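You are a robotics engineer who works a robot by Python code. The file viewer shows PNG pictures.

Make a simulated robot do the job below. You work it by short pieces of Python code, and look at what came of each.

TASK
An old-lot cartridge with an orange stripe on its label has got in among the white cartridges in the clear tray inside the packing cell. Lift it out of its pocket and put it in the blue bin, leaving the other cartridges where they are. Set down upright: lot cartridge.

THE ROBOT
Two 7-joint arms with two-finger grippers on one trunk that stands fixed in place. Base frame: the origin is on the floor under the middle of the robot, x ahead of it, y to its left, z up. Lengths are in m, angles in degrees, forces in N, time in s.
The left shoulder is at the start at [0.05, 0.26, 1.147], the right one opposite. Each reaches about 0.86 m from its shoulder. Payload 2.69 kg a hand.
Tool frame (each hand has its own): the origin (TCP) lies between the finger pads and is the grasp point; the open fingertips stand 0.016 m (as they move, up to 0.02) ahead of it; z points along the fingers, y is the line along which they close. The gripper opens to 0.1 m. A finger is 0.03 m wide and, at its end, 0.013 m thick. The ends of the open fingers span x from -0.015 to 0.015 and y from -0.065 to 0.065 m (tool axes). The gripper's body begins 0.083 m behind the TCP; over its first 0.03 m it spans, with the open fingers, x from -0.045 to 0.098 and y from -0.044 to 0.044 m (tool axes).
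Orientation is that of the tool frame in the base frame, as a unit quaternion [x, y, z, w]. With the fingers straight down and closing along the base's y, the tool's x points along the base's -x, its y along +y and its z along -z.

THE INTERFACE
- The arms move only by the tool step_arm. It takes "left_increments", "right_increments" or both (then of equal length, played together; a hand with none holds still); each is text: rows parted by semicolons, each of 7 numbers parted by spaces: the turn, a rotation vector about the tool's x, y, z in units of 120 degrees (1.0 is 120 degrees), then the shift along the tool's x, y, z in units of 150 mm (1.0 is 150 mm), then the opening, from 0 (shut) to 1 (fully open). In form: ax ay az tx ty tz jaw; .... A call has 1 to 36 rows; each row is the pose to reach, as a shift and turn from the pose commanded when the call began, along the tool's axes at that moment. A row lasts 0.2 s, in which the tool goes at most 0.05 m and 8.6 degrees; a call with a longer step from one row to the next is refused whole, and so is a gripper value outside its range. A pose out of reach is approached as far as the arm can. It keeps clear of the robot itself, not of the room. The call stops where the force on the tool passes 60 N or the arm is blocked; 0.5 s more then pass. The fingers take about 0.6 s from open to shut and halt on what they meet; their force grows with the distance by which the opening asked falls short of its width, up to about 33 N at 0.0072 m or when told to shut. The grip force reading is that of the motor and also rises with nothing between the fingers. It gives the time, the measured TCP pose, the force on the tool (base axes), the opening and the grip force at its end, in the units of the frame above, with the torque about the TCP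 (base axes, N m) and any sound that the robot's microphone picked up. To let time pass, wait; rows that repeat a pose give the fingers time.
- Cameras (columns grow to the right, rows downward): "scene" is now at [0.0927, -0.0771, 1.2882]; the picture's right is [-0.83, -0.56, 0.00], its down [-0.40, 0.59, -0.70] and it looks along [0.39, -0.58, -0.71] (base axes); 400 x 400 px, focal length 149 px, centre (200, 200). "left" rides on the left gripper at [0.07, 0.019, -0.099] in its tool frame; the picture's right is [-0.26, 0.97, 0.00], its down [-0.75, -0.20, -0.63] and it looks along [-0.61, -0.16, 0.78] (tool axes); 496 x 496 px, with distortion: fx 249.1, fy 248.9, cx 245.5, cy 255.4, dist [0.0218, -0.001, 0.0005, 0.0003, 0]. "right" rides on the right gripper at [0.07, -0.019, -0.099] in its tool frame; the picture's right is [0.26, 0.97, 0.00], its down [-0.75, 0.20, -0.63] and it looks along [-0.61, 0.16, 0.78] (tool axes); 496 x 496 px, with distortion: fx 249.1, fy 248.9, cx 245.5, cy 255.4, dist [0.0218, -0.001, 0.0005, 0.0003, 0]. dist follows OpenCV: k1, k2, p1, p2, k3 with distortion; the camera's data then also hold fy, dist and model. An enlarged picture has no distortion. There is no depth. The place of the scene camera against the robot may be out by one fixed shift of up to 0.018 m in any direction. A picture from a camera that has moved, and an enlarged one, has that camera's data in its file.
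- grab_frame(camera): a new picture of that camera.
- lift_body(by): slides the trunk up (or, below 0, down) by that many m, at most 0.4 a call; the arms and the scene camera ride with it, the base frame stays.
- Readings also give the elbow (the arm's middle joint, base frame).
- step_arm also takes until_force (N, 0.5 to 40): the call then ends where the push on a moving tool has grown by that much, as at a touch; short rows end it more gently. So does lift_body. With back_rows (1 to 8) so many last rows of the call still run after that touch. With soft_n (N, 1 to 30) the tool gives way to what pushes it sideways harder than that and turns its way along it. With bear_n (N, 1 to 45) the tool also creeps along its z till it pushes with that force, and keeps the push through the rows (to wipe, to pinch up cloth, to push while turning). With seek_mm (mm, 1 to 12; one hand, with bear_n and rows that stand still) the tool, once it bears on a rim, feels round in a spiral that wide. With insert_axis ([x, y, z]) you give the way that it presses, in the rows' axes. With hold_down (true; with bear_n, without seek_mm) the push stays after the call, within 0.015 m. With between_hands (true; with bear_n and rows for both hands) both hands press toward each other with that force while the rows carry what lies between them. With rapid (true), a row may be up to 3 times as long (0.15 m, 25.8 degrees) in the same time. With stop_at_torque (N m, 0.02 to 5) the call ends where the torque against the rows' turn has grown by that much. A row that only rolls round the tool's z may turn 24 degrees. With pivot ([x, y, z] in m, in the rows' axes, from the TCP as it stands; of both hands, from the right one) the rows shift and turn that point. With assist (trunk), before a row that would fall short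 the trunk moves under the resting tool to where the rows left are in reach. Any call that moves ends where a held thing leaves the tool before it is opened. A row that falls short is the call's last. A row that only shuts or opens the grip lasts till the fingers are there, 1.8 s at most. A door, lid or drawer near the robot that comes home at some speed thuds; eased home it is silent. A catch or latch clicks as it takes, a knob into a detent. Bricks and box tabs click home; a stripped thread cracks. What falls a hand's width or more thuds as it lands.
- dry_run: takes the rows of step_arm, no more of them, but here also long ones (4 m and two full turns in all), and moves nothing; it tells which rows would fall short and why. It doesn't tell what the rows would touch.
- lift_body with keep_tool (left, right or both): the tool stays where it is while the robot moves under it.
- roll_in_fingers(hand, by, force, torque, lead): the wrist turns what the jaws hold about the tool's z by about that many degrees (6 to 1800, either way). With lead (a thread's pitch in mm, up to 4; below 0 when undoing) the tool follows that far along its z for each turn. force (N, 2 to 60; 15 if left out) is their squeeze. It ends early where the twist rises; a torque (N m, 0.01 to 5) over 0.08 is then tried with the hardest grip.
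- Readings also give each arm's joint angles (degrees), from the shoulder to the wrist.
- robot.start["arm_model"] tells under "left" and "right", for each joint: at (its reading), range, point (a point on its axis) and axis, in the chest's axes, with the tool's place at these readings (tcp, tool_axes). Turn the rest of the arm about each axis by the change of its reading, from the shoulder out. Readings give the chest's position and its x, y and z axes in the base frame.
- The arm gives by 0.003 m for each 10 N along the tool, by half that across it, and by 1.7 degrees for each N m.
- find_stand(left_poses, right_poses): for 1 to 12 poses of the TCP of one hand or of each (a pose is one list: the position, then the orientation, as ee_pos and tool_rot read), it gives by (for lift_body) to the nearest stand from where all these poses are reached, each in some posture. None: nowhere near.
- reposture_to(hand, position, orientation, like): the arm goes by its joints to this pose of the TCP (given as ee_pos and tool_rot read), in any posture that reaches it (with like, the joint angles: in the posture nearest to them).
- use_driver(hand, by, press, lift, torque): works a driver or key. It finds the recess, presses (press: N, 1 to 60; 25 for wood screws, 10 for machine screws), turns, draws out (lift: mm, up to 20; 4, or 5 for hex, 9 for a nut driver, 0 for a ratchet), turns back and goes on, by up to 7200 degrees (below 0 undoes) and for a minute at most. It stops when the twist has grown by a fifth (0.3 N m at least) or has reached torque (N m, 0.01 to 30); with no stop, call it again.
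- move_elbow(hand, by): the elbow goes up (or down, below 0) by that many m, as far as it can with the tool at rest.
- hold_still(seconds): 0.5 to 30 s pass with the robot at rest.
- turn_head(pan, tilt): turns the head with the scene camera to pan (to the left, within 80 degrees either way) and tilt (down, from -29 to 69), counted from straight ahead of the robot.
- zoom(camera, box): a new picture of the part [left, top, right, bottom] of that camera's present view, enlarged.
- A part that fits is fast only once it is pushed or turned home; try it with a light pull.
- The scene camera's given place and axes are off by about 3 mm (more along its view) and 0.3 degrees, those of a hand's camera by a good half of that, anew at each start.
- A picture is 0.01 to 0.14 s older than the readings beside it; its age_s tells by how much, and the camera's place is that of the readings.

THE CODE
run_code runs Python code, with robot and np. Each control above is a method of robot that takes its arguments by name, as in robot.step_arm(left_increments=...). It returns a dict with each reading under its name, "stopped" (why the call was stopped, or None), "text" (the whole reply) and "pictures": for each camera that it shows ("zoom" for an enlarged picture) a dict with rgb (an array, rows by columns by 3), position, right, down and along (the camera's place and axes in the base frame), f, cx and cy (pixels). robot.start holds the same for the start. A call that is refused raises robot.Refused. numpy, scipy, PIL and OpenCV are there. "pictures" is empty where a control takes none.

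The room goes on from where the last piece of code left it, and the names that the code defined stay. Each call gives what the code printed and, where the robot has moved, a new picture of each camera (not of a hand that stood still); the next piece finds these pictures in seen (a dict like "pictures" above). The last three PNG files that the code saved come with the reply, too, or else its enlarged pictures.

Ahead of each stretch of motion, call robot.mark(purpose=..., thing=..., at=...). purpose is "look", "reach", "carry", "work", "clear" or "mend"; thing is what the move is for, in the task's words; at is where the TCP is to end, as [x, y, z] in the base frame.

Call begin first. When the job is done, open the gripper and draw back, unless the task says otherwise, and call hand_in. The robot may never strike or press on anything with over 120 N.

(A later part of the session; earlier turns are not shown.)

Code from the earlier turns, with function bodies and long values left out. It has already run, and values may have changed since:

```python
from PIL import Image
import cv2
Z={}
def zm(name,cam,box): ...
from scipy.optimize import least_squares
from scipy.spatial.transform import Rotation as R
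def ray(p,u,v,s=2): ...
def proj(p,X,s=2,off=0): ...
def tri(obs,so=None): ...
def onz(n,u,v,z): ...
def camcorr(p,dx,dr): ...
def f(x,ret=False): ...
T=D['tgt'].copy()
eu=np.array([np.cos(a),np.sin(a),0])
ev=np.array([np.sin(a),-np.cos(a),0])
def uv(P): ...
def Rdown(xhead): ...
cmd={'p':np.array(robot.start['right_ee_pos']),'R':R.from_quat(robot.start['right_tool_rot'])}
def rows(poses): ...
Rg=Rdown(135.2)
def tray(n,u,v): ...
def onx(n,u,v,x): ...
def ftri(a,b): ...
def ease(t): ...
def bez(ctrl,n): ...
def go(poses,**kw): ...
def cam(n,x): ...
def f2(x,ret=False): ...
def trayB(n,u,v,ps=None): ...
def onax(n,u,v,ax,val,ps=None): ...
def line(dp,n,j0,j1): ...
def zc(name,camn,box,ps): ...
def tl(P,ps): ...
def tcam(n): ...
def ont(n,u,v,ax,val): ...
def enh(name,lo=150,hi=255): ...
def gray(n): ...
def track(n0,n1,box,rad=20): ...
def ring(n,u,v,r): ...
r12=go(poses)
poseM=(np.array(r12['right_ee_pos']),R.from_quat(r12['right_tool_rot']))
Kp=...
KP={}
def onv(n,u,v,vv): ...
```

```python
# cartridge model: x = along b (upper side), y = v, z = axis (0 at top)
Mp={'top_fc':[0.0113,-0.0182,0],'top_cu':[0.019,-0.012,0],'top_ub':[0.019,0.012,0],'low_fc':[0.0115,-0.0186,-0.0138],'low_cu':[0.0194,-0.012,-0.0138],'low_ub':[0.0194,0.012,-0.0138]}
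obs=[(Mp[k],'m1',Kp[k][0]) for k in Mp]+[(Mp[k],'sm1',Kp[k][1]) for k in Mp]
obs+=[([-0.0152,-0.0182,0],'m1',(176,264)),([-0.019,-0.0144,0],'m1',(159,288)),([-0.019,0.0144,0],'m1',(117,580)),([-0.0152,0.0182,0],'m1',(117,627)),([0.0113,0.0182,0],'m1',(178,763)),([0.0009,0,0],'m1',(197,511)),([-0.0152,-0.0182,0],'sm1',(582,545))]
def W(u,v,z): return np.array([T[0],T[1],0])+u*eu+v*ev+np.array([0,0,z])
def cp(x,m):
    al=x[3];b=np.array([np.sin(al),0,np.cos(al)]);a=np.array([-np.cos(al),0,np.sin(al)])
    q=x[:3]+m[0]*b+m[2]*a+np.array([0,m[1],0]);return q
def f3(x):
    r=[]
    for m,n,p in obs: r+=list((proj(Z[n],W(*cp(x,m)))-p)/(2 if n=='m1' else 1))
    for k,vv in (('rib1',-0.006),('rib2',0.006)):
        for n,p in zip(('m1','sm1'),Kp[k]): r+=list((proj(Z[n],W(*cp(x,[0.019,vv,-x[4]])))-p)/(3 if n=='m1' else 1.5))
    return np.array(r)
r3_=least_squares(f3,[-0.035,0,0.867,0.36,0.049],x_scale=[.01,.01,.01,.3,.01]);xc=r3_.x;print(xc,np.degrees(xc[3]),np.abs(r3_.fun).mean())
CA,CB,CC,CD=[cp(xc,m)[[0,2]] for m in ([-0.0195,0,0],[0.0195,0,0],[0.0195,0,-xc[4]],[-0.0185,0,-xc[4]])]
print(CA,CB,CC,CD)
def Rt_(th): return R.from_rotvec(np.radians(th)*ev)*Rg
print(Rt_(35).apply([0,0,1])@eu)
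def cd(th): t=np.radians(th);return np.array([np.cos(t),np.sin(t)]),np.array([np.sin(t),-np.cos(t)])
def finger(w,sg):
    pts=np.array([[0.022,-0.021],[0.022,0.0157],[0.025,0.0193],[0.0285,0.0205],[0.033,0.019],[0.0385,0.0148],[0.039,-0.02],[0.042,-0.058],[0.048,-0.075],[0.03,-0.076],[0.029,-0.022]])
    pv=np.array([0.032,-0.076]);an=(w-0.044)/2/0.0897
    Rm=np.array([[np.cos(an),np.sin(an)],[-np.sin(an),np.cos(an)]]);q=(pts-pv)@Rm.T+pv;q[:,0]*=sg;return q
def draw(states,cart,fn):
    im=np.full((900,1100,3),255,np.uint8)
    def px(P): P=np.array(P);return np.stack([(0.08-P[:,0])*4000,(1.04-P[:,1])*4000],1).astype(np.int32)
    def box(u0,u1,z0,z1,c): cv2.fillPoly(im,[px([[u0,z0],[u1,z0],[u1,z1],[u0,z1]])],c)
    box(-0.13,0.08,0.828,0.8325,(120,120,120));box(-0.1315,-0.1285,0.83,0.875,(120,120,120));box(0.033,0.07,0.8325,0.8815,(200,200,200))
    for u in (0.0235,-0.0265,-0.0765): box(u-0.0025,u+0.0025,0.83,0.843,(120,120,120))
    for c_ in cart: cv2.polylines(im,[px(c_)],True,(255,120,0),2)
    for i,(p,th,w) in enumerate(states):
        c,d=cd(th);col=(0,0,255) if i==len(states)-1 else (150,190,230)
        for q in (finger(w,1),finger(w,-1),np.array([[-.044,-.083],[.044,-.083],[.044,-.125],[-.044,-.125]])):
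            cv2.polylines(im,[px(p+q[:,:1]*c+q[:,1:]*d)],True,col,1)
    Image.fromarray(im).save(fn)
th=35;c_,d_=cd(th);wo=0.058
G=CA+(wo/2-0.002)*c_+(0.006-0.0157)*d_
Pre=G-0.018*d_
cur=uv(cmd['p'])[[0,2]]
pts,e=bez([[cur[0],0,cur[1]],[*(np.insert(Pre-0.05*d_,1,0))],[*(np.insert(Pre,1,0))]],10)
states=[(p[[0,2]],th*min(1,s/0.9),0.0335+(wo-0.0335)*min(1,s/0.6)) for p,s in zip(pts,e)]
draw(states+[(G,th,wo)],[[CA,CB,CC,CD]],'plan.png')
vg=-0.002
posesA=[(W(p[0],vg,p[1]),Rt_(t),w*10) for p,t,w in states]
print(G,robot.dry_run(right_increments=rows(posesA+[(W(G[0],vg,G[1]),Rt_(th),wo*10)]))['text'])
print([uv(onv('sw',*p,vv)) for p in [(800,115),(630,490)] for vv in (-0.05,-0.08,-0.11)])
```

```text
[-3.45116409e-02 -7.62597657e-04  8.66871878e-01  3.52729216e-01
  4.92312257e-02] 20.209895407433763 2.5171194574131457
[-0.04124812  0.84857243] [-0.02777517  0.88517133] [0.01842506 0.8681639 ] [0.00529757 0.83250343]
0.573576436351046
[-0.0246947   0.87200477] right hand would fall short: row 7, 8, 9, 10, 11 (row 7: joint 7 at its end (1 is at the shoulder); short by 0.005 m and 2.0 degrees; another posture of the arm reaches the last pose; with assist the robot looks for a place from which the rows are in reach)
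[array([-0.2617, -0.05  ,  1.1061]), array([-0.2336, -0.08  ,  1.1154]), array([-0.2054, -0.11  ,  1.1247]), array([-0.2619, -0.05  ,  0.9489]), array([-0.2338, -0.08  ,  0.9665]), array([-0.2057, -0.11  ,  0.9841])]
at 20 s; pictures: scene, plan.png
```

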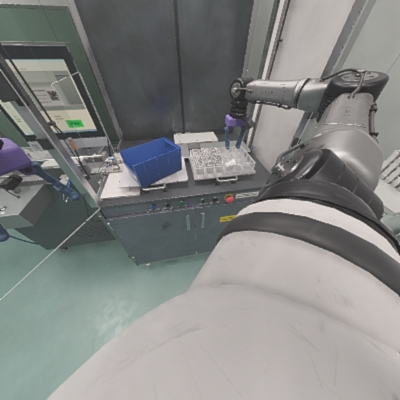

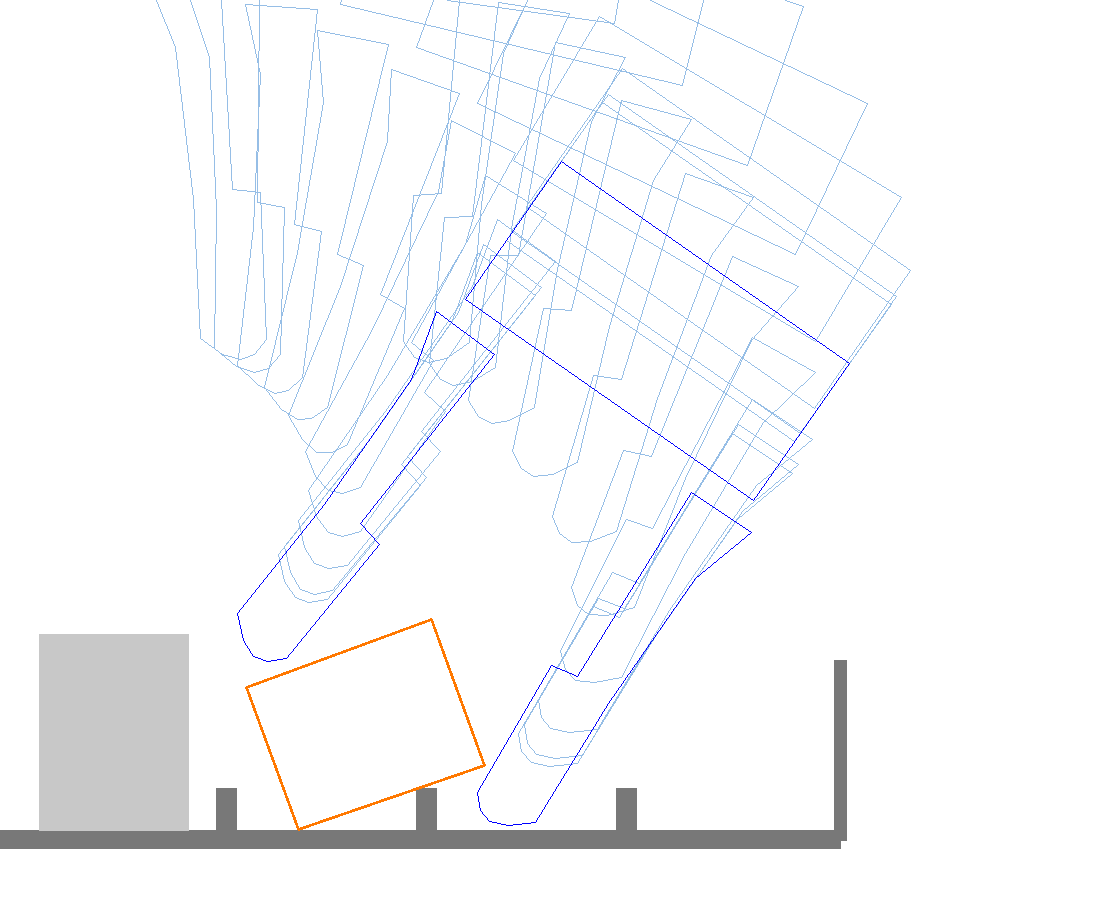

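```python
AM=robot.start['arm_model']['right']
def fk(q,chest=np.array([-0.0006,-0.0004,1.1467])):
    Rm=np.eye(3);t=np.zeros(3);P=[]
    for i in range(7):
        p=np.array(AM['point'][i]);a=np.array(AM['axis'][i]);a=a/np.linalg.norm(a)
        P.append(Rm@p+t+chest)
        Ri=R.from_rotvec(a*np.radians(q[i]-AM['at'][i])).as_matrix()
        t=t+Rm@(p-Ri@p);Rm=Rm@Ri
    ta=np.array(AM['tool_axes']).T
    return Rm@np.array(AM['tcp'])+t+chest,R.from_matrix(Rm@ta),np.array(P)
q0=np.array(r12['right_joint angles']);p,Rr,P=fk(q0);print(p,Rr.as_quat(),P[3])
def ik(pt,Rt,q,ez,dz=0):
    ch=np.array([-0.0006,-0.0004,1.1467+dz])
    def g(q):
        p,Rr,P=fk(q,ch);return np.r_[(p-pt)*100,(Rr.inv()*Rt).as_rotvec()*20,(P[3][2]-ez)*20]
    s=least_squares(g,q);return s.x,s.cost,fk(s.x,ch)[2]
for dz in (0,-0.1,0.1):
  for ez in (1.22,1.18,1.14,1.10,1.05,1.0,0.97):
    q,c,P=ik(W(G[0],vg,G[1]),Rt_(35),q0,ez+dz/2,dz);print(dz,ez,q.round(0),round(c,4),uv(P[3]),uv(P[5]))
for lean in (-10,10,20):
    q,c,P=ik(W(G[0],vg,G[1]),Rt_(35)*R.from_rotvec([0,np.radians(lean),0]),q0,1.16);print('lean',lean,q.round(0),round(c,4),uv(P[3]),uv(P[5]))
```

```text
[ 0.33883515 -0.70039939  0.97307077] [ 0.38136397  0.92442227 -0.00108818  0.00195225] [ 0.03887079 -0.58675737  1.19844084]
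0 1.22 [ -18.  107.  -42.   61.    3.   64. -209.] 0.0 [-0.0941 -0.2628  1.22  ] [-0.1423 -0.0019  1.0399]
0 1.18 [  27.   99.  -65.   61.  -23.   67. -195.] 0.0 [-0.1339 -0.2902  1.18  ] [-0.1423 -0.0019  1.0399]
0 1.14 [  89.   99. -111.   61.  -42.   72. -187.] 0.0 [-0.1504 -0.3065  1.14  ] [-0.1423 -0.0019  1.0399]
0 1.1 [ 126.  103. -133.   61.  -57.   78. -181.] 0.0 [-0.1544 -0.3167  1.1   ] [-0.1423 -0.0019  1.0399]
0 1.05 [ 150.  110. -139.   61.  -75.   87. -177.] 0.0 [-0.1447 -0.3224  1.05  ] [-0.1423 -0.0019  1.0399]
0 1.0 [ 168.  119. -136.   61.  -94.   99. -176.] 0.0 [-0.116 -0.319  1.   ] [-0.1423 -0.0019  1.0399]
0 0.97 [ 181.  125. -131.   61. -110.  108. -178.] 0.0 [-0.0824 -0.3091  0.97  ] [-0.1423 -0.0019  1.0399]
-0.1 1.22 [   1.  115.  -51.   65.   -4.   71. -200.] 0.0 [-0.1049 -0.2926  1.17  ] [-0.1423 -0.0019  1.0399]
-0.1 1.18 [  24.  108.  -55.   65.  -25.   74. -188.] 0.0 [-0.1392 -0.3097  1.13  ] [-0.1423 -0.0019  1.0399]
-0.1 1.14 [  52.  104.  -68.   65.  -40.   78. -181.] 0.0 [-0.1562 -0.3183  1.09  ] [-0.1423 -0.0019  1.0399]
-0.1 1.1 [  87.  102.  -89.   65.  -53.   84. -175.] 0.0 [-0.1623 -0.3218  1.05  ] [-0.1423 -0.0019  1.0399]
-0.1 1.05 [ 129.  104. -115.   65.  -69.   93. -170.] 0.0 [-0.1567 -0.3198  1.    ] [-0.1423 -0.0019  1.0399]
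-0.1 1.0 [ 160.  110. -127.   65.  -86.  104. -168.] 0.0 [-0.1342 -0.3096  0.95  ] [-0.1423 -0.0019  1.0399]
-0.1 0.97 [ 177.  115. -129.   65.  -99.  112. -168.] 0.0 [-0.1078 -0.2973  0.92  ] [-0.1423 -0.0019  1.0399]
0.1 1.22 [ 104.   70. -193.   50.   35.   66. -226.] 0.0541 [-0.0382 -0.2185  1.2547] [-0.1416 -0.0031  1.0408]
0.1 1.18 [  90.   85. -145.   49.   -7.   62. -209.] 0.0 [-0.0986 -0.2564  1.23  ] [-0.1423 -0.0019  1.0399]
0.1 1.14 [ 163.   98. -194.   49.  -36.   67. -197.] 0.0 [-0.124  -0.2847  1.19  ] [-0.1423 -0.0019  1.0399]
0.1 1.1 [ -19.   73.    8.   49.  -58.   73. -191.] 0.0 [-0.1281 -0.3028  1.15  ] [-0.1423 -0.0019  1.0399]
0.1 1.05 [ -11.   62.   24.   49.  -83.   84. -187.] 0.0 [-0.1129 -0.3155  1.1   ] [-0.1423 -0.0019  1.0399]
0.1 1.0 [   3.   51.   44.   49. -113.   98. -189.] 0.0 [-0.0664 -0.3133  1.05  ] [-0.1423 -0.0019  1.0399]
0.1 0.97 [  19.   42.   63.   50. -147.  109. -198.] 0.0209 [-0.0032 -0.2916  1.0297] [-0.142  -0.0027  1.04  ]
lean -10 [  75.  105. -101.   72.  -38.   56. -187.] 0.0 [-0.1694 -0.3324  1.16  ] [-0.1405 -0.0375  1.0374]
lean 10 [ -37.   96.   -3.   47.  -23.   82. -197.] 0.0 [-0.1037 -0.2603  1.16  ] [-0.1405  0.0337  1.0373]
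lean 20 [  99.   67. -188.   28.   22.   98. -212.] 0.0526 [-0.0208 -0.2106  1.1472] [-0.1344  0.0658  1.031 ]
at 20 s; pictures: none, as the robot has not moved
```

```python
def Rf(th,roll=180): return Rt_(th)*R.from_rotvec([0,0,np.radians(roll)])
vel=np.r_[0.25,0.55,0.85,np.ones(19),0.85,0.55,0.25];s_=np.cumsum(vel)/vel.sum()
Hov=np.array([-0.043,0.937])
st=[]
for s in s_:
    k=ease(s)
    st.append((np.array([cur[0]+(Hov[0]-cur[0])*k,cur[1]+(Hov[1]-cur[1])*s**2]),th*k,0.0335+(wo-0.0335)*min(1,s*4),180*s))
pts,e=bez([np.insert(Hov,1,0),np.insert(Pre-0.018*d_,1,0),np.insert(Pre,1,0)],6)
st+=[(p[[0,2]],th,wo,180) for p in pts]
posesA=[(W(p[0],vg,p[1]),Rf(t,ro),w*10) for p,t,w,ro in st]
d=robot.dry_run(right_increments=rows(posesA+[(W(G[0],vg,G[1]),Rf(th),wo*10)]))['text'];print(d,len(posesA))
print(max((a[1].inv()*b[1]).magnitude() for a,b in zip(posesA,posesA[1:]))*57.3)
print(rows(posesA[-9:]))
```

```text
right hand would fall short: row 25, 26, 27, 28, 29, 30, 31, 32 (row 25: joint 7 at its end (1 is at the shoulder); short by 0.001 m and 162.0 degrees; another posture of the arm reaches the last pose; with assist the robot looks for a place from which the rows are in reach) 31
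8.439289770683326
-0.02239 0.43657 1.38189 0.00490 -0.27243 0.21334 0.58000; -0.00562 0.44842 1.41532 0.00494 -0.27318 0.22436 0.58000; -0.00230 -0.45295 -1.42924 0.00496 -0.27325 0.22945 0.58000; -0.00230 -0.45295 -1.42924 0.00504 -0.27452 0.25253 0.58000; -0.00230 -0.45295 -1.42924 0.00525 -0.27588 0.31564 0.58000; -0.00230 -0.45295 -1.42924 0.00554 -0.27120 0.40172 0.58000; -0.00230 -0.45295 -1.42924 0.00582 -0.25498 0.48632 0.58000; -0.00230 -0.45295 -1.42924 0.00600 -0.23127 0.54470 0.58000; -0.00230 -0.45295 -1.42924 0.00606 -0.21906 0.56430 0.58000
at 20 s; pictures: scene
```

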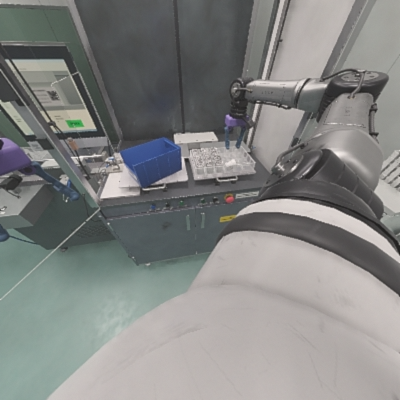

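```python
def rows(poses):
    out=[];prev=np.zeros(3)
    for p,Rr,j in poses:
        rv=(cmd['R'].inv()*Rr).as_rotvec(degrees=True);n=np.linalg.norm(rv)
        if n>1:
            alt=rv*(n-360)/n
            if np.linalg.norm(alt-prev)<np.linalg.norm(rv-prev): rv=alt
        prev=rv
        t=cmd['R'].inv().apply(np.asarray(p)-cmd['p'])/0.15
        out.append(' '.join('%.5f'%v for v in [*(rv/120),*t,j]))
    return '; '.join(out)
d=robot.dry_run(right_increments=rows(posesA+[(W(G[0],vg,G[1]),Rf(th),wo*10)]))['text'];print(d)
def pose(r): return (np.array(r['right_ee_pos']),R.from_quat(r['right_tool_rot']))
if 'every row is in reach' in d:
    robot.mark(purpose='mend',thing='old-lot cartridge with the orange stripe',at=[float(v) for v in W(G[0],vg,G[1])])
    r13=go(posesA);ps=pose(r13);print(uv(ps[0]),Pre)
    zc('n1','right',[130,110,370,350],ps)
    zc('sn1','scene',[215,140,255,180],ps)
```

```text
every row is in reach
time: 26.1
right_ee_pos: [0.3152, -0.7224, 0.8871]
right_tool_rot: [0.882, -0.363, 0.114, -0.279]
right_contact_force: [-0.1, 0.1, -0.3]
right_moment: [0.01, -0.03, -0.01]
right_gripper_width: 0.0582
right_gripper_force: 0.1
right_joint angles: [24.3, 100.5, -63.3, 59.6, -21.5, 68.9, -16.5]
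right_elbow: [0.0422, -0.5862, 1.1909]
right joints allow a turn about the tool's z of: [220.0, -160.0]
trunk travel left (down, up): [-0.205, 0.118]
chest position: [-0.0005, -0.0004, 1.1467]
chest axes: [[1.0, 0.0, -0.0001], [0.0, 1.0, 0.0001], [0.0001, -0.0001, 1.0]]
head pan, tilt: [-55.7, 45.6] 
stopped None
[-0.0356 -0.0023  0.8871] [-0.03501908  0.8867495 ]
n1 {'position': array([ 0.3371, -0.8013,  0.98  ]), 'right': array([-0.3739, -0.7433, -0.5547]), 'down': array([-0.9031,  0.1555,  0.4005]), 'along': array([-0.2114,  0.6506, -0.7294]), 'f': 517.1, 'cx': 238.8, 'cy': 300.0, 'age_s': 0.117} (496, 496, 3)
sn1 {'position': array([ 0.0928, -0.0772,  1.288 ]), 'right': array([-0.8259, -0.5639,  0.    ]), 'down': array([-0.403 ,  0.5902, -0.6994]), 'along': array([ 0.3944, -0.5777, -0.7147]), 'f': 1492.0, 'cx': -150.0, 'cy': 600.0, 'age_s': 0.107} (400, 400, 3)
at 26 s; pictures: scene, right, n1.png, sn1.png
```

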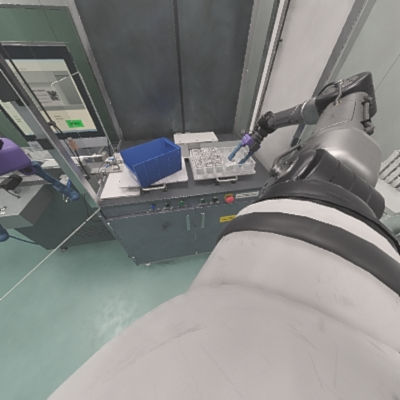

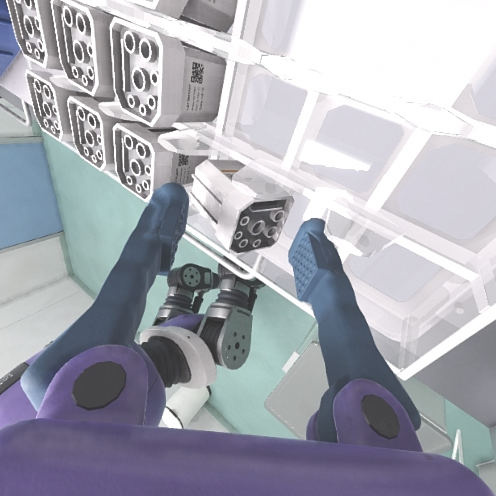

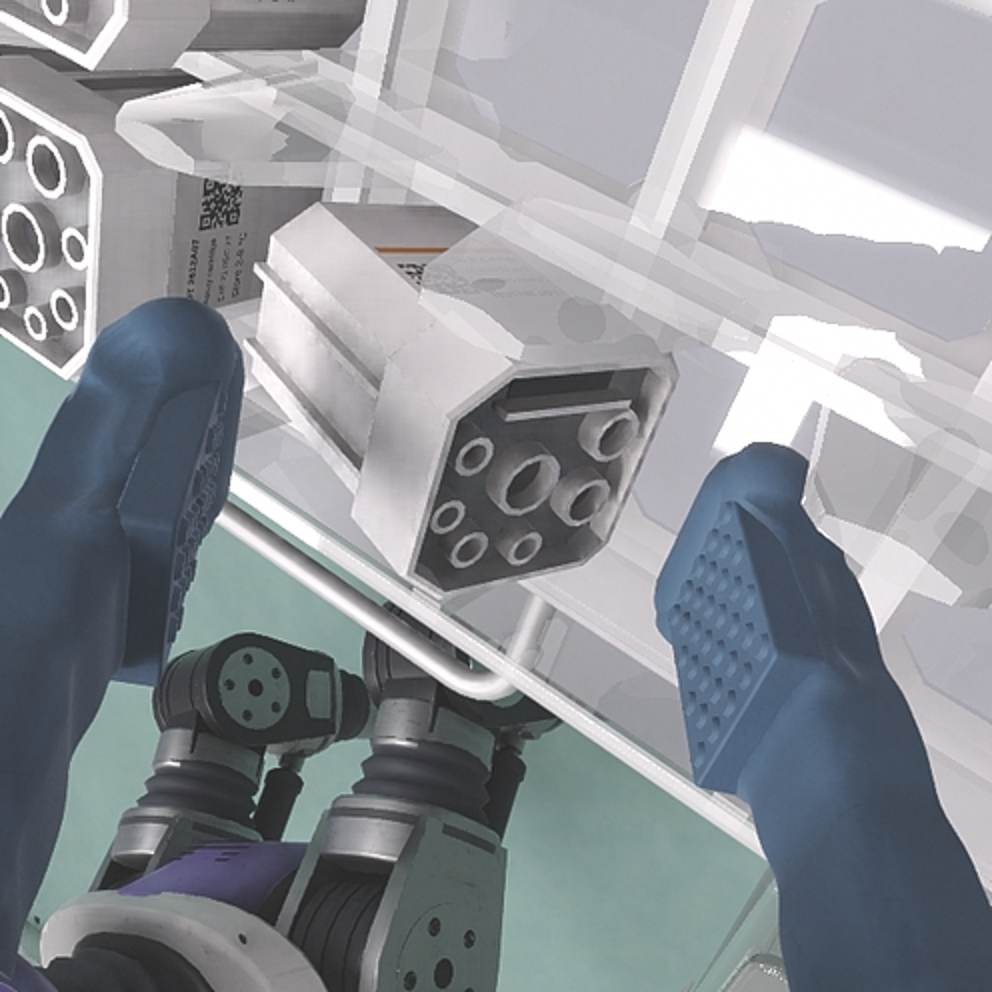

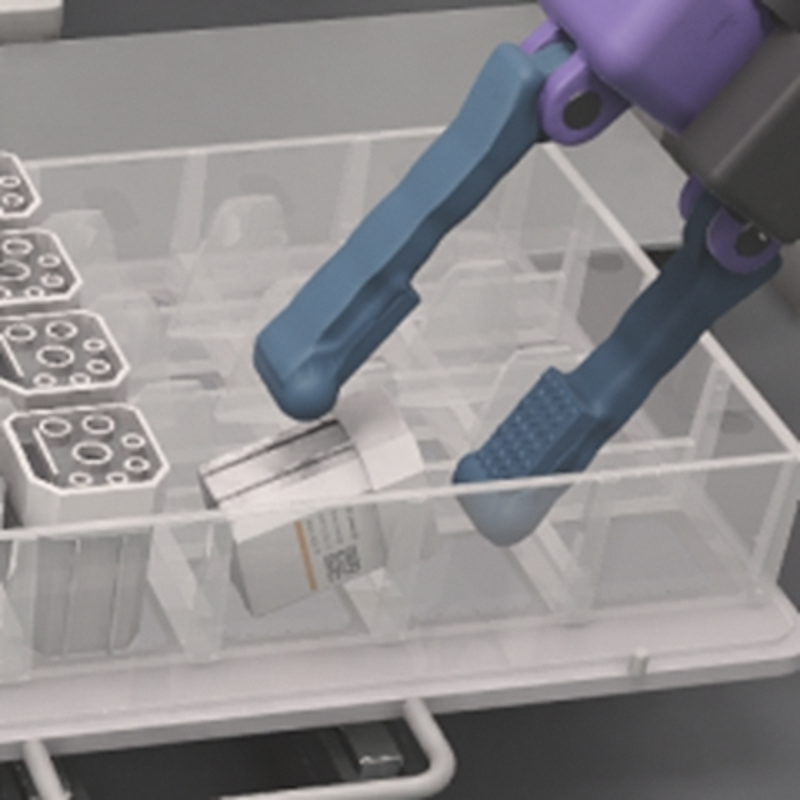

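```python
def fit_tool(n,obs,x0):
    # pose of cartridge in tool frame; model: x=b, y=v(back), z=axis up  (left-handed set -> mirror y)
    q=tcam(n)
    def Pm(x,m): return x[:3]+R.from_rotvec(x[3:]).apply([m[1],-m[0],-m[2]])
    def g(x): return np.concatenate([proj(q,Pm(x,m))-p for m,p in obs])
    s=least_squares(g,x0,x_scale=[.01]*3+[.3]*3);return s,(lambda m:Pm(s.x,m))
obsn=[([0.019,0.012,0],(447,417)),([0.019,-0.012,0],(408,577)),([0.0113,0.018,0],(510,368)),([0.0113,-0.018,0],(441,594)),([-0.0152,0.018,0],(662,357)),([-0.019,0.0144,0],(678,377)),([-0.019,-0.0144,0],(610,544)),([-0.0152,-0.018,0],(585,563)),([0.0009,0,0],(530,483)),([0.0121,0.006,0],(475,456)),([0.0134,-0.003,0],(448,516)),([0.0079,-0.0096,0],(470,549)),([-0.0025,-0.0115,0],(525,548))]
s,Pm=fit_tool('n1',obsn,[0,0.01,0.017,0.6,0,0]);print(s.x[:3],np.degrees(s.x[3:]),np.abs(s.fun).mean())
print('A',Pm([-0.0195,0,0]),'B',Pm([0.0195,0,0]),'C',Pm([0.0195,0,-0.049]))
print('pred A',tl(W(CA[0],xc[1],CA[1]),ps),'B',tl(W(CB[0],xc[1],CB[1]),ps))
print([proj(Z['sn1'],ps[0]+ps[1].apply([-0.0085,y,0.012])) for y in (-0.037,0.037)])
```

```text
[-0.00110164  0.0098736   0.0205291 ] [ 3.37973356e+01  1.52942524e-02 -6.78390371e-01] 2.53103384655108
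A [-0.00088243  0.02607701  0.03137582] B [-0.00132085 -0.00632981  0.00968238] C [-0.00147472 -0.03358583  0.05040198]
pred A [0.0016 0.0267 0.0283] B [ 0.0015 -0.0053  0.0061]
[array([305.02298096, 391.76814471]), array([504.71250977, 516.32127308])]
at 26 s; pictures: none, as the robot has not moved
```

```python
def V(a): return a[0]*eu+np.array([0,0,a[1]])
p0=cmd['p'].copy()
path=[(0.003,0),(0.008,0.0003),(0.013,0.0006),(0.017,0.0012),(0.0195,0.002),(0.021,0.0025),(0.022,0.0027)]
r14=go([(p0+V(a*d_+b*c_)+0.0005*ev,Rf(th),0.58) for a,b in path],until_force=3)
ps=pose(r14);print(uv(ps[0]),G)
zc('n2','right',[130,110,370,350],ps)
zc('sn2','scene',[215,140,255,180],ps)
```

```text
time: 27.8
right_ee_pos: [0.3271, -0.713, 0.8712]
right_tool_rot: [0.882, -0.363, 0.115, -0.278]
right_contact_force: [0.2, 0.2, -0.8]
right_moment: [0.02, 0.02, 0.01]
right_gripper_width: 0.0582
right_gripper_force: 0.1
right_joint angles: [24.0, 98.9, -62.7, 61.0, -22.6, 66.2, -15.4]
right_elbow: [0.0435, -0.5888, 1.1801]
right joints allow a turn about the tool's z of: [220.0, -160.0]
trunk travel left (down, up): [-0.205, 0.118]
chest position: [-0.0006, -0.0004, 1.1467]
chest axes: [[1.0, 0.0, 0.0], [0.0, 1.0, 0.0], [0.0, 0.0, 1.0]]
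head pan, tilt: [-55.7, 45.6] 
stopped None
[-2.060e-02 -5.000e-04  8.712e-01] [-0.0246947   0.87200477]
n2 {'position': array([ 0.3472, -0.7911,  0.9644]), 'right': array([-0.3756, -0.7417, -0.5557]), 'down': array([-0.9024,  0.1562,  0.4015]), 'along': array([-0.2109,  0.6523, -0.728 ]), 'f': 517.1, 'cx': 238.8, 'cy': 300.0, 'age_s': 0.116} (496, 496, 3)
sn2 {'position': array([ 0.0927, -0.0771,  1.288 ]), 'right': array([-0.8258, -0.5639,  0.    ]), 'down': array([-0.403 ,  0.5902, -0.6995]), 'along': array([ 0.3945, -0.5777, -0.7146]), 'f': 1492.0, 'cx': -150.0, 'cy': 600.0, 'age_s': 0.107} (400, 400, 3)
at 28 s; pictures: scene, right, n2.png, sn2.png
```

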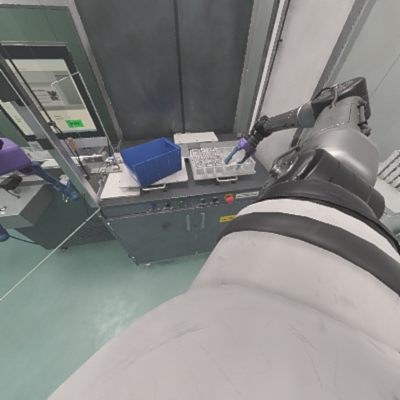

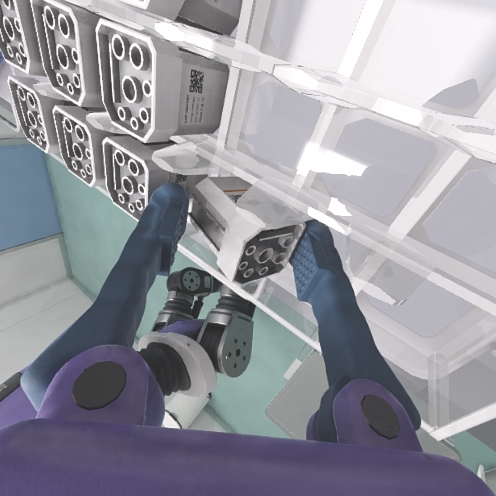

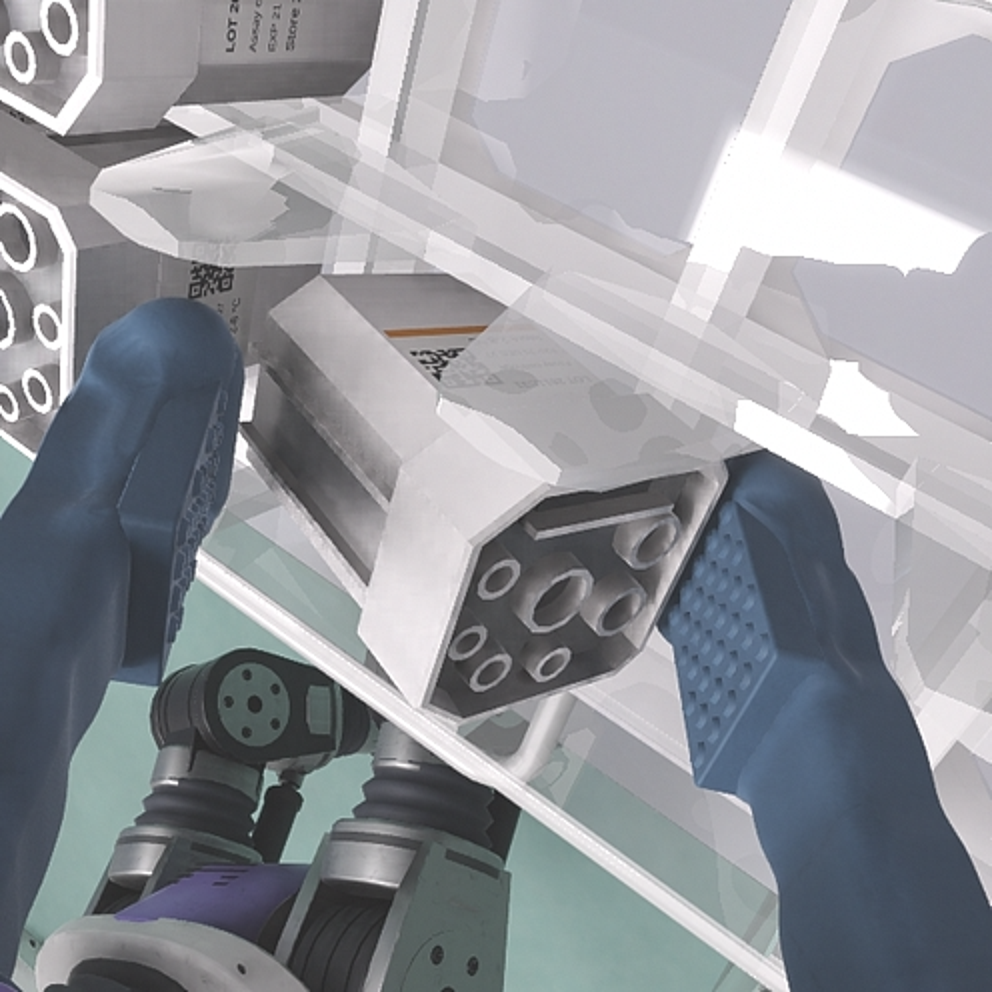

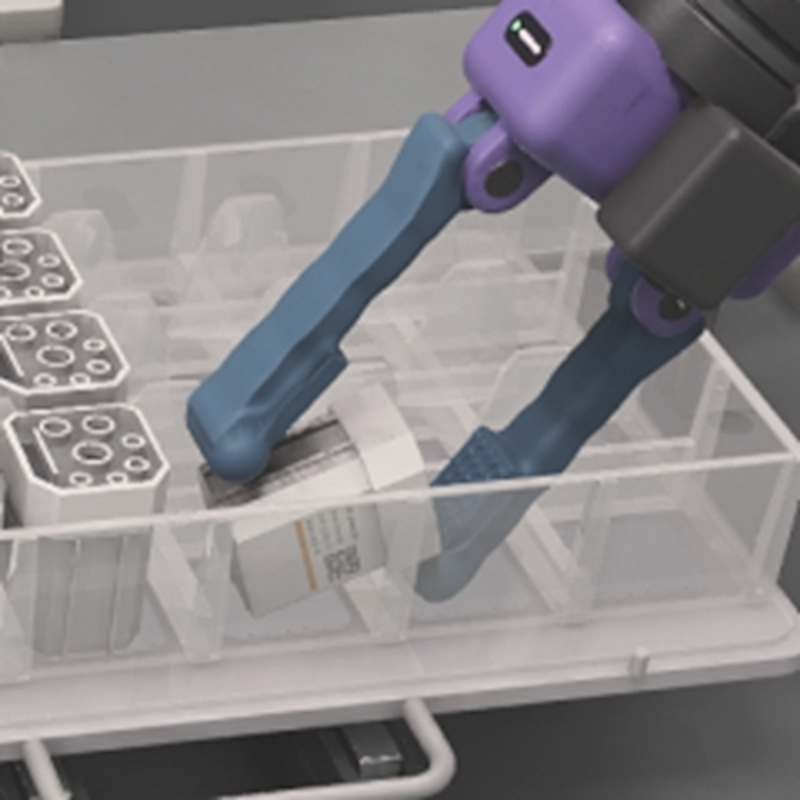

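```python
MM=[o[0] for o in obsn]
def fitc(n,px_,x0):
    ob=[(m,p) for m,p in zip(MM,px_) if p is not None]
    s,Pm=fit_tool(n,ob,x0);print('top',s.x[:3].round(4),'rot',np.degrees(s.x[3:]).round(1),'res',np.abs(s.fun).mean().round(1))
    print('A',Pm([-0.0195,0,0]).round(4),'B',Pm([0.0195,0,0]).round(4),'C',Pm([0.0195,0,-0.049]).round(4));return s.x,Pm
x_,Pm=fitc('n2',[(471,540),(422,705),None,(457,718),(712,457),(729,480),(643,654),(618,678),(559,598),(499,578),(466,643),(489,672),(553,665)],[0,0.01,0,0.6,0,0])
```

```text
top [-0.0024  0.013  -0.0021] rot [33.  -0.3 -0.3] res 3.2
A [-0.0024  0.0294  0.0086] B [-0.0025 -0.0034 -0.0127] C [-0.0028 -0.03    0.0284]
at 28 s; pictures: none, as the robot has not moved
```

```python
p0=cmd['p'].copy()
seq=[(0.0003,0.55),(0.0013,0.52),(0.0022,0.49),(0.0022,0.465),(0.0022,0.465)]
r15=go([(p0+V(-a*c_)-0.001*ev,Rf(th),j) for a,j in seq])
ps=pose(r15);print(uv(ps[0]))
zc('n3','right',[130,110,370,350],ps)
zc('sn3','scene',[215,140,255,180],ps)
```

```text
time: 29.7
right_ee_pos: [0.3234, -0.7138, 0.8717]
right_tool_rot: [0.881, -0.363, 0.117, -0.281]
right_contact_force: [-0.1, -0.1, 1.4]
right_mean force: [0.09, 0.29, 2.31]
right_moment: [0.04, -0.02, 0.02]
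right_gripper_width: 0.0484
right_gripper_force: 7.5
right_joint angles: [24.0, 99.2, -63.4, 60.9, -21.5, 66.3, -16.3]
right_elbow: [0.0445, -0.5875, 1.1788]
right joints allow a turn about the tool's z of: [220.0, -160.0]
trunk travel left (down, up): [-0.205, 0.118]
chest position: [-0.0007, -0.0002, 1.1467]
chest axes: [[1.0, 0.0, 0.0001], [0.0, 1.0, -0.0003], [-0.0001, 0.0003, 1.0]]
head pan, tilt: [-55.7, 45.6] 
stopped None
[-0.0238 -0.0025  0.8717]
n3 {'position': array([ 0.3431, -0.7926,  0.9634]), 'right': array([-0.373 , -0.7404, -0.5593]), 'down': array([-0.9052,  0.158 ,  0.3945]), 'along': array([-0.2036,  0.6534, -0.7291]), 'f': 517.1, 'cx': 238.8, 'cy': 300.0, 'age_s': 0.105} (496, 496, 3)
sn3 {'position': array([ 0.0926, -0.0769,  1.288 ]), 'right': array([-0.8259, -0.5639,  0.    ]), 'down': array([-0.4029,  0.59  , -0.6997]), 'along': array([ 0.3945, -0.5779, -0.7144]), 'f': 1492.0, 'cx': -150.0, 'cy': 600.0, 'age_s': 0.096} (400, 400, 3)
at 30 s; pictures: scene, right, n3.png, sn3.png
```

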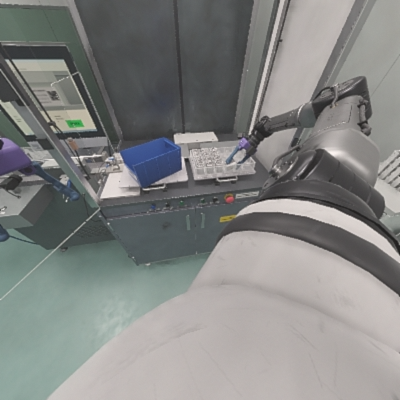

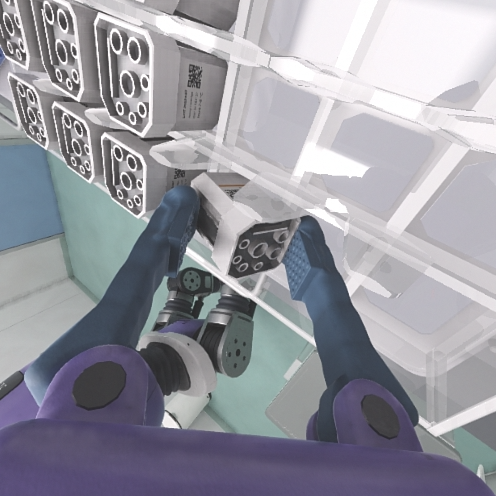

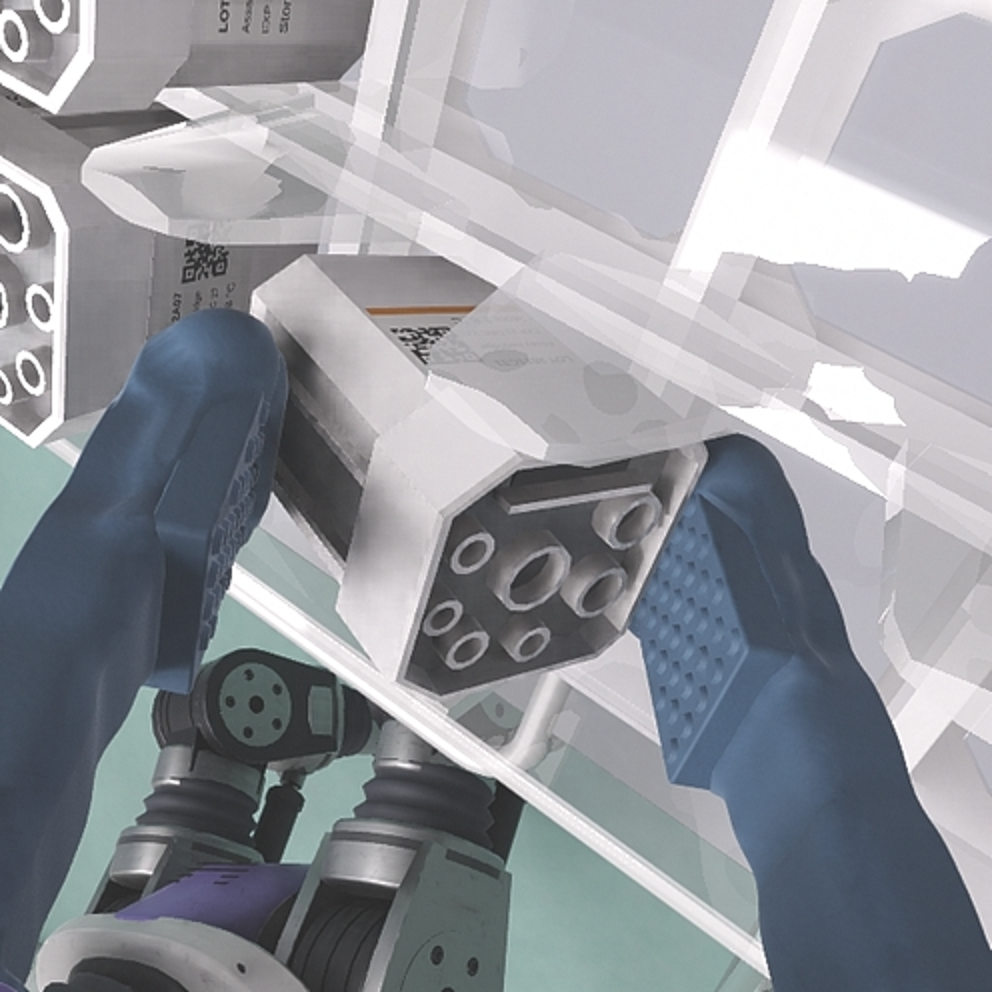

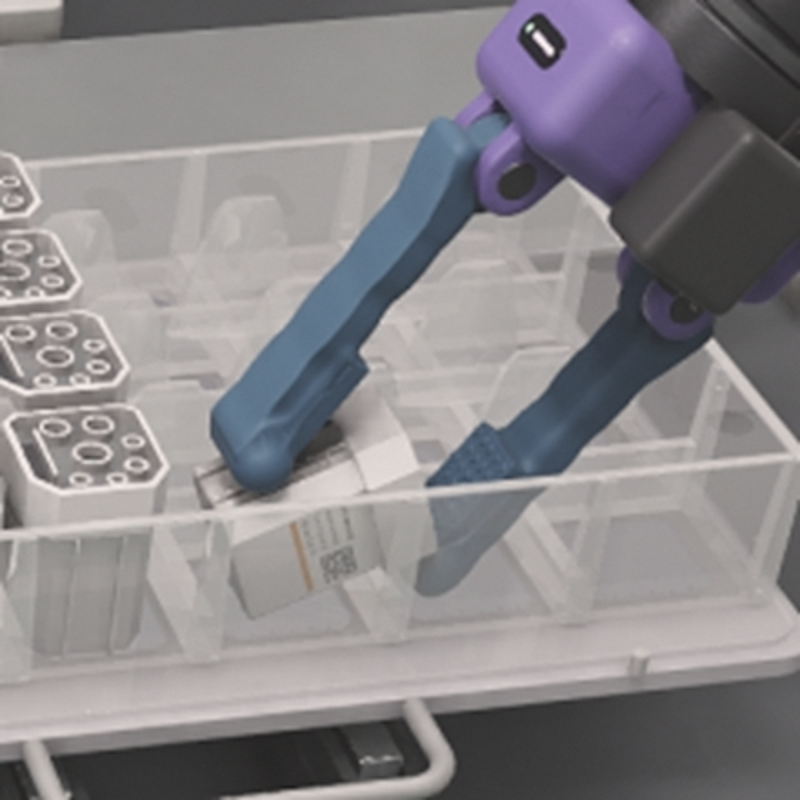

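```python
x_,Pm=fitc('n3',[(445,515),(398,680),None,(436,694),(693,441),(707,460),(622,636),(597,656),(535,577),(473,552),(442,618),(466,650),(531,644)],x_)
p0=cmd['p'].copy()
seq=[(0.002,0.465),(0.006,0.435),(0.010,0.435),(0.013,0.40),(0.014,0.40)]
r16=go([(p0+[0,0,a]+0.0005*ev,Rf(th),j) for a,j in seq])
ps=pose(r16);print(uv(ps[0]))
zc('n4','right',[130,110,370,350],ps)
zc('sn4','scene',[215,140,255,180],ps)
```

```text
top [-0.0017  0.01    0.0003] rot [32.2  0.7 -0. ] res 3.3
A [-0.0016  0.0265  0.0107] B [-0.0018 -0.0065 -0.0101] C [-0.0012 -0.0326  0.0314]
time: 31.2
right_ee_pos: [0.325, -0.7136, 0.8856]
right_tool_rot: [0.881, -0.364, 0.116, -0.279]
right_contact_force: [0.3, -0.4, -0.6]
right_moment: [0.02, -0.01, 0.02]
right_gripper_width: 0.0422
right_gripper_force: 9.2
right_joint angles: [24.1, 100.5, -62.3, 62.0, -22.5, 67.0, -14.8]
right_elbow: [0.0439, -0.5875, 1.1902]
right joints allow a turn about the tool's z of: [220.0, -160.0]
trunk travel left (down, up): [-0.205, 0.118]
chest position: [-0.0006, -0.0004, 1.1467]
chest axes: [[1.0, 0.0, 0.0], [0.0, 1.0, 0.0], [0.0, 0.0, 1.0]]
head pan, tilt: [-55.7, 45.6] 
stopped None
[-0.0225 -0.0015  0.8856]
n4 {'position': array([ 0.3445, -0.7922,  0.9775]), 'right': array([-0.3752, -0.7424, -0.555 ]), 'down': array([-0.9028,  0.1571,  0.4003]), 'along': array([-0.21  ,  0.6512, -0.7292]), 'f': 517.1, 'cx': 238.8, 'cy': 300.0, 'age_s': 0.105} (496, 496, 3)
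sn4 {'position': array([ 0.0927, -0.0772,  1.288 ]), 'right': array([-0.8259, -0.5639,  0.    ]), 'down': array([-0.403 ,  0.5902, -0.6995]), 'along': array([ 0.3944, -0.5777, -0.7147]), 'f': 1492.0, 'cx': -150.0, 'cy': 600.0, 'age_s': 0.095} (400, 400, 3)
at 31 s; pictures: scene, right, n4.png, sn4.png
```

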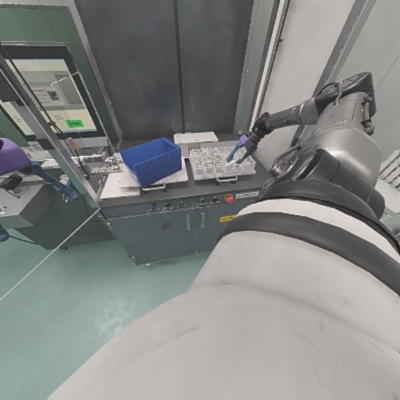

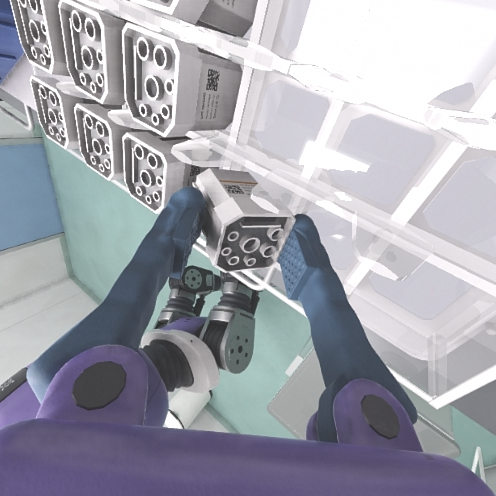

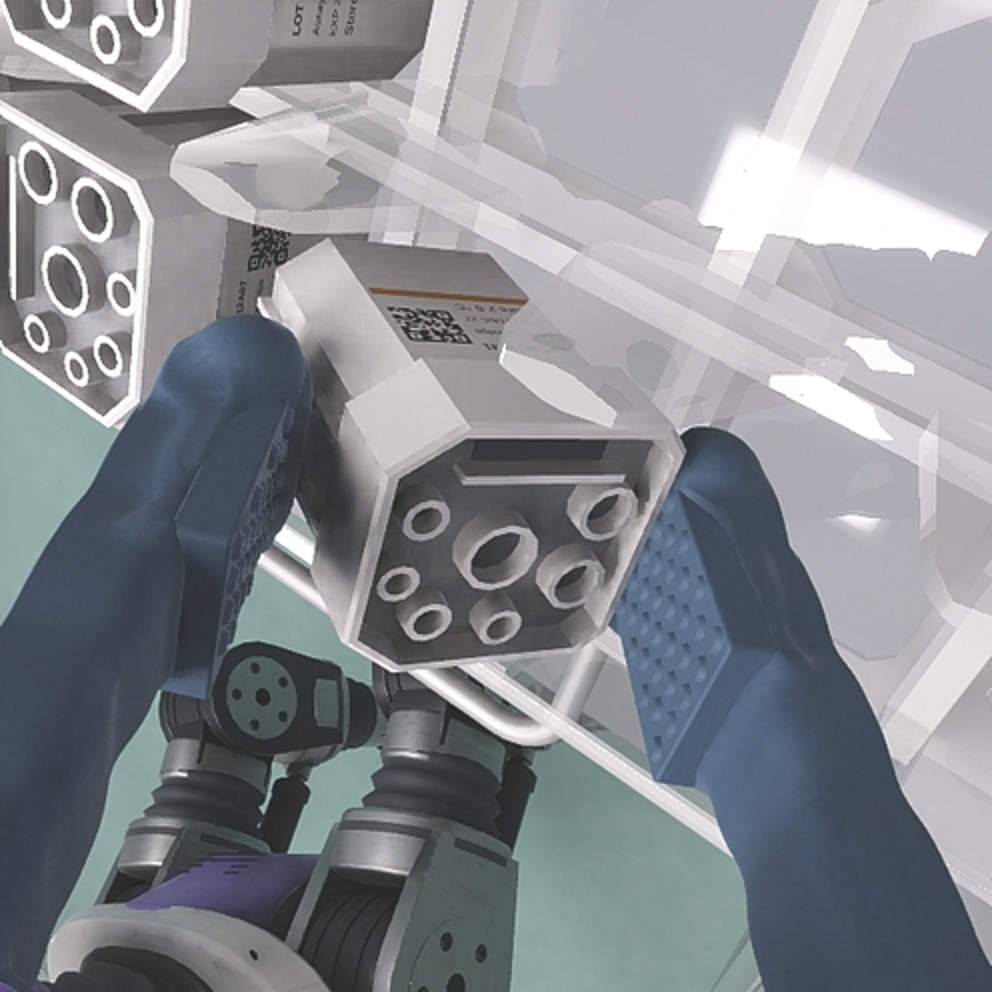

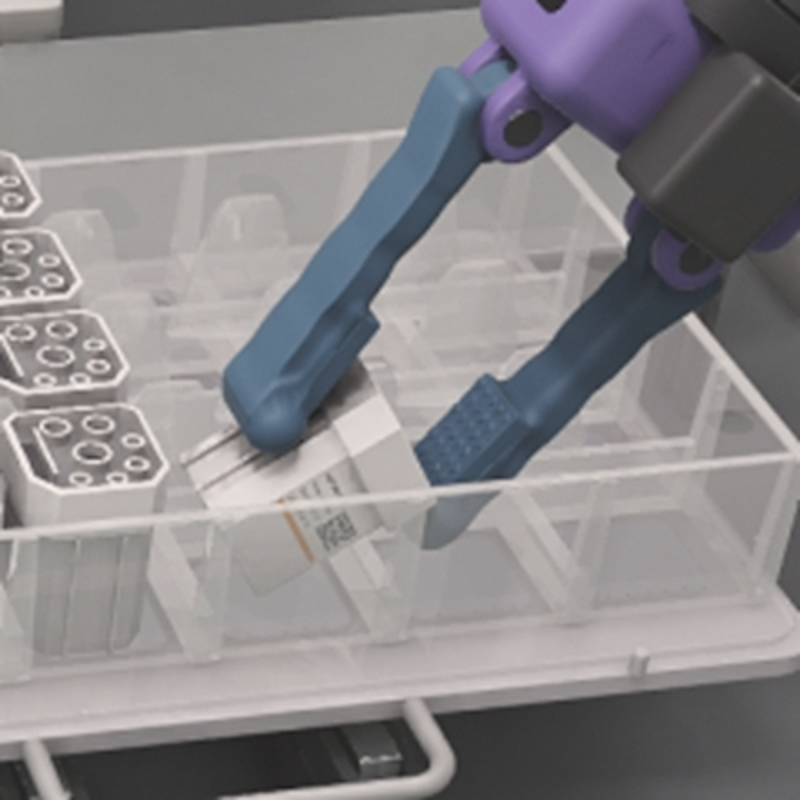

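```python
x_,Pm=fitc('n4',[(385,471),(346,639),(470,425),(396,671),(668,430),(686,452),(605,630),(577,650),(500,557),(425,520),(398,584),(425,622),(498,627)],x_)
for nm,m in (('A',[-0.0195,0,0]),('B',[0.0195,0,0]),('C',[0.0195,0,-0.049]),('D',[-0.0185,0,-0.049])): print(nm,uv(ps[0]+ps[1].apply(Pm(m))))
zc('n4b','right',[255,195,340,280],ps)
zc('n4c','right',[170,175,255,260],ps)
zc('sn4b','scene',[220,150,245,175],ps)
```

```text
top [0.0001 0.0051 0.0005] rot [23.2  0.6 -0. ] res 3.0
A [0.0001 0.023  0.0082] B [ 0.0001 -0.0129 -0.0072] C [ 0.0006 -0.0322  0.0379]
A [-0.0366 -0.0014  0.8657]
B [-0.0161 -0.0015  0.8989]
C [ 0.0256 -0.0009  0.8732]
D [ 5.700e-03 -8.000e-04  8.408e-01]
n4b {'position': array([ 0.3445, -0.7922,  0.9775]), 'right': array([-0.3752, -0.7424, -0.555 ]), 'down': array([-0.9028,  0.1571,  0.4003]), 'along': array([-0.21  ,  0.6512, -0.7292]), 'f': 1453.6, 'cx': -54.6, 'cy': 352.3, 'age_s': 0.105} (496, 496, 3)
n4c {'position': array([ 0.3445, -0.7922,  0.9775]), 'right': array([-0.3752, -0.7424, -0.555 ]), 'down': array([-0.9028,  0.1571,  0.4003]), 'along': array([-0.21  ,  0.6512, -0.7292]), 'f': 1454.9, 'cx': 440.3, 'cy': 469.1, 'age_s': 0.105} (496, 496, 3)
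sn4b {'position': array([ 0.0927, -0.0772,  1.288 ]), 'right': array([-0.8259, -0.5639,  0.    ]), 'down': array([-0.403 ,  0.5902, -0.6995]), 'along': array([ 0.3944, -0.5777, -0.7147]), 'f': 2387.1, 'cx': -320.0, 'cy': 800.0, 'age_s': 0.095} (400, 400, 3)
at 31 s; pictures: n4b.png, n4c.png, sn4b.png
```

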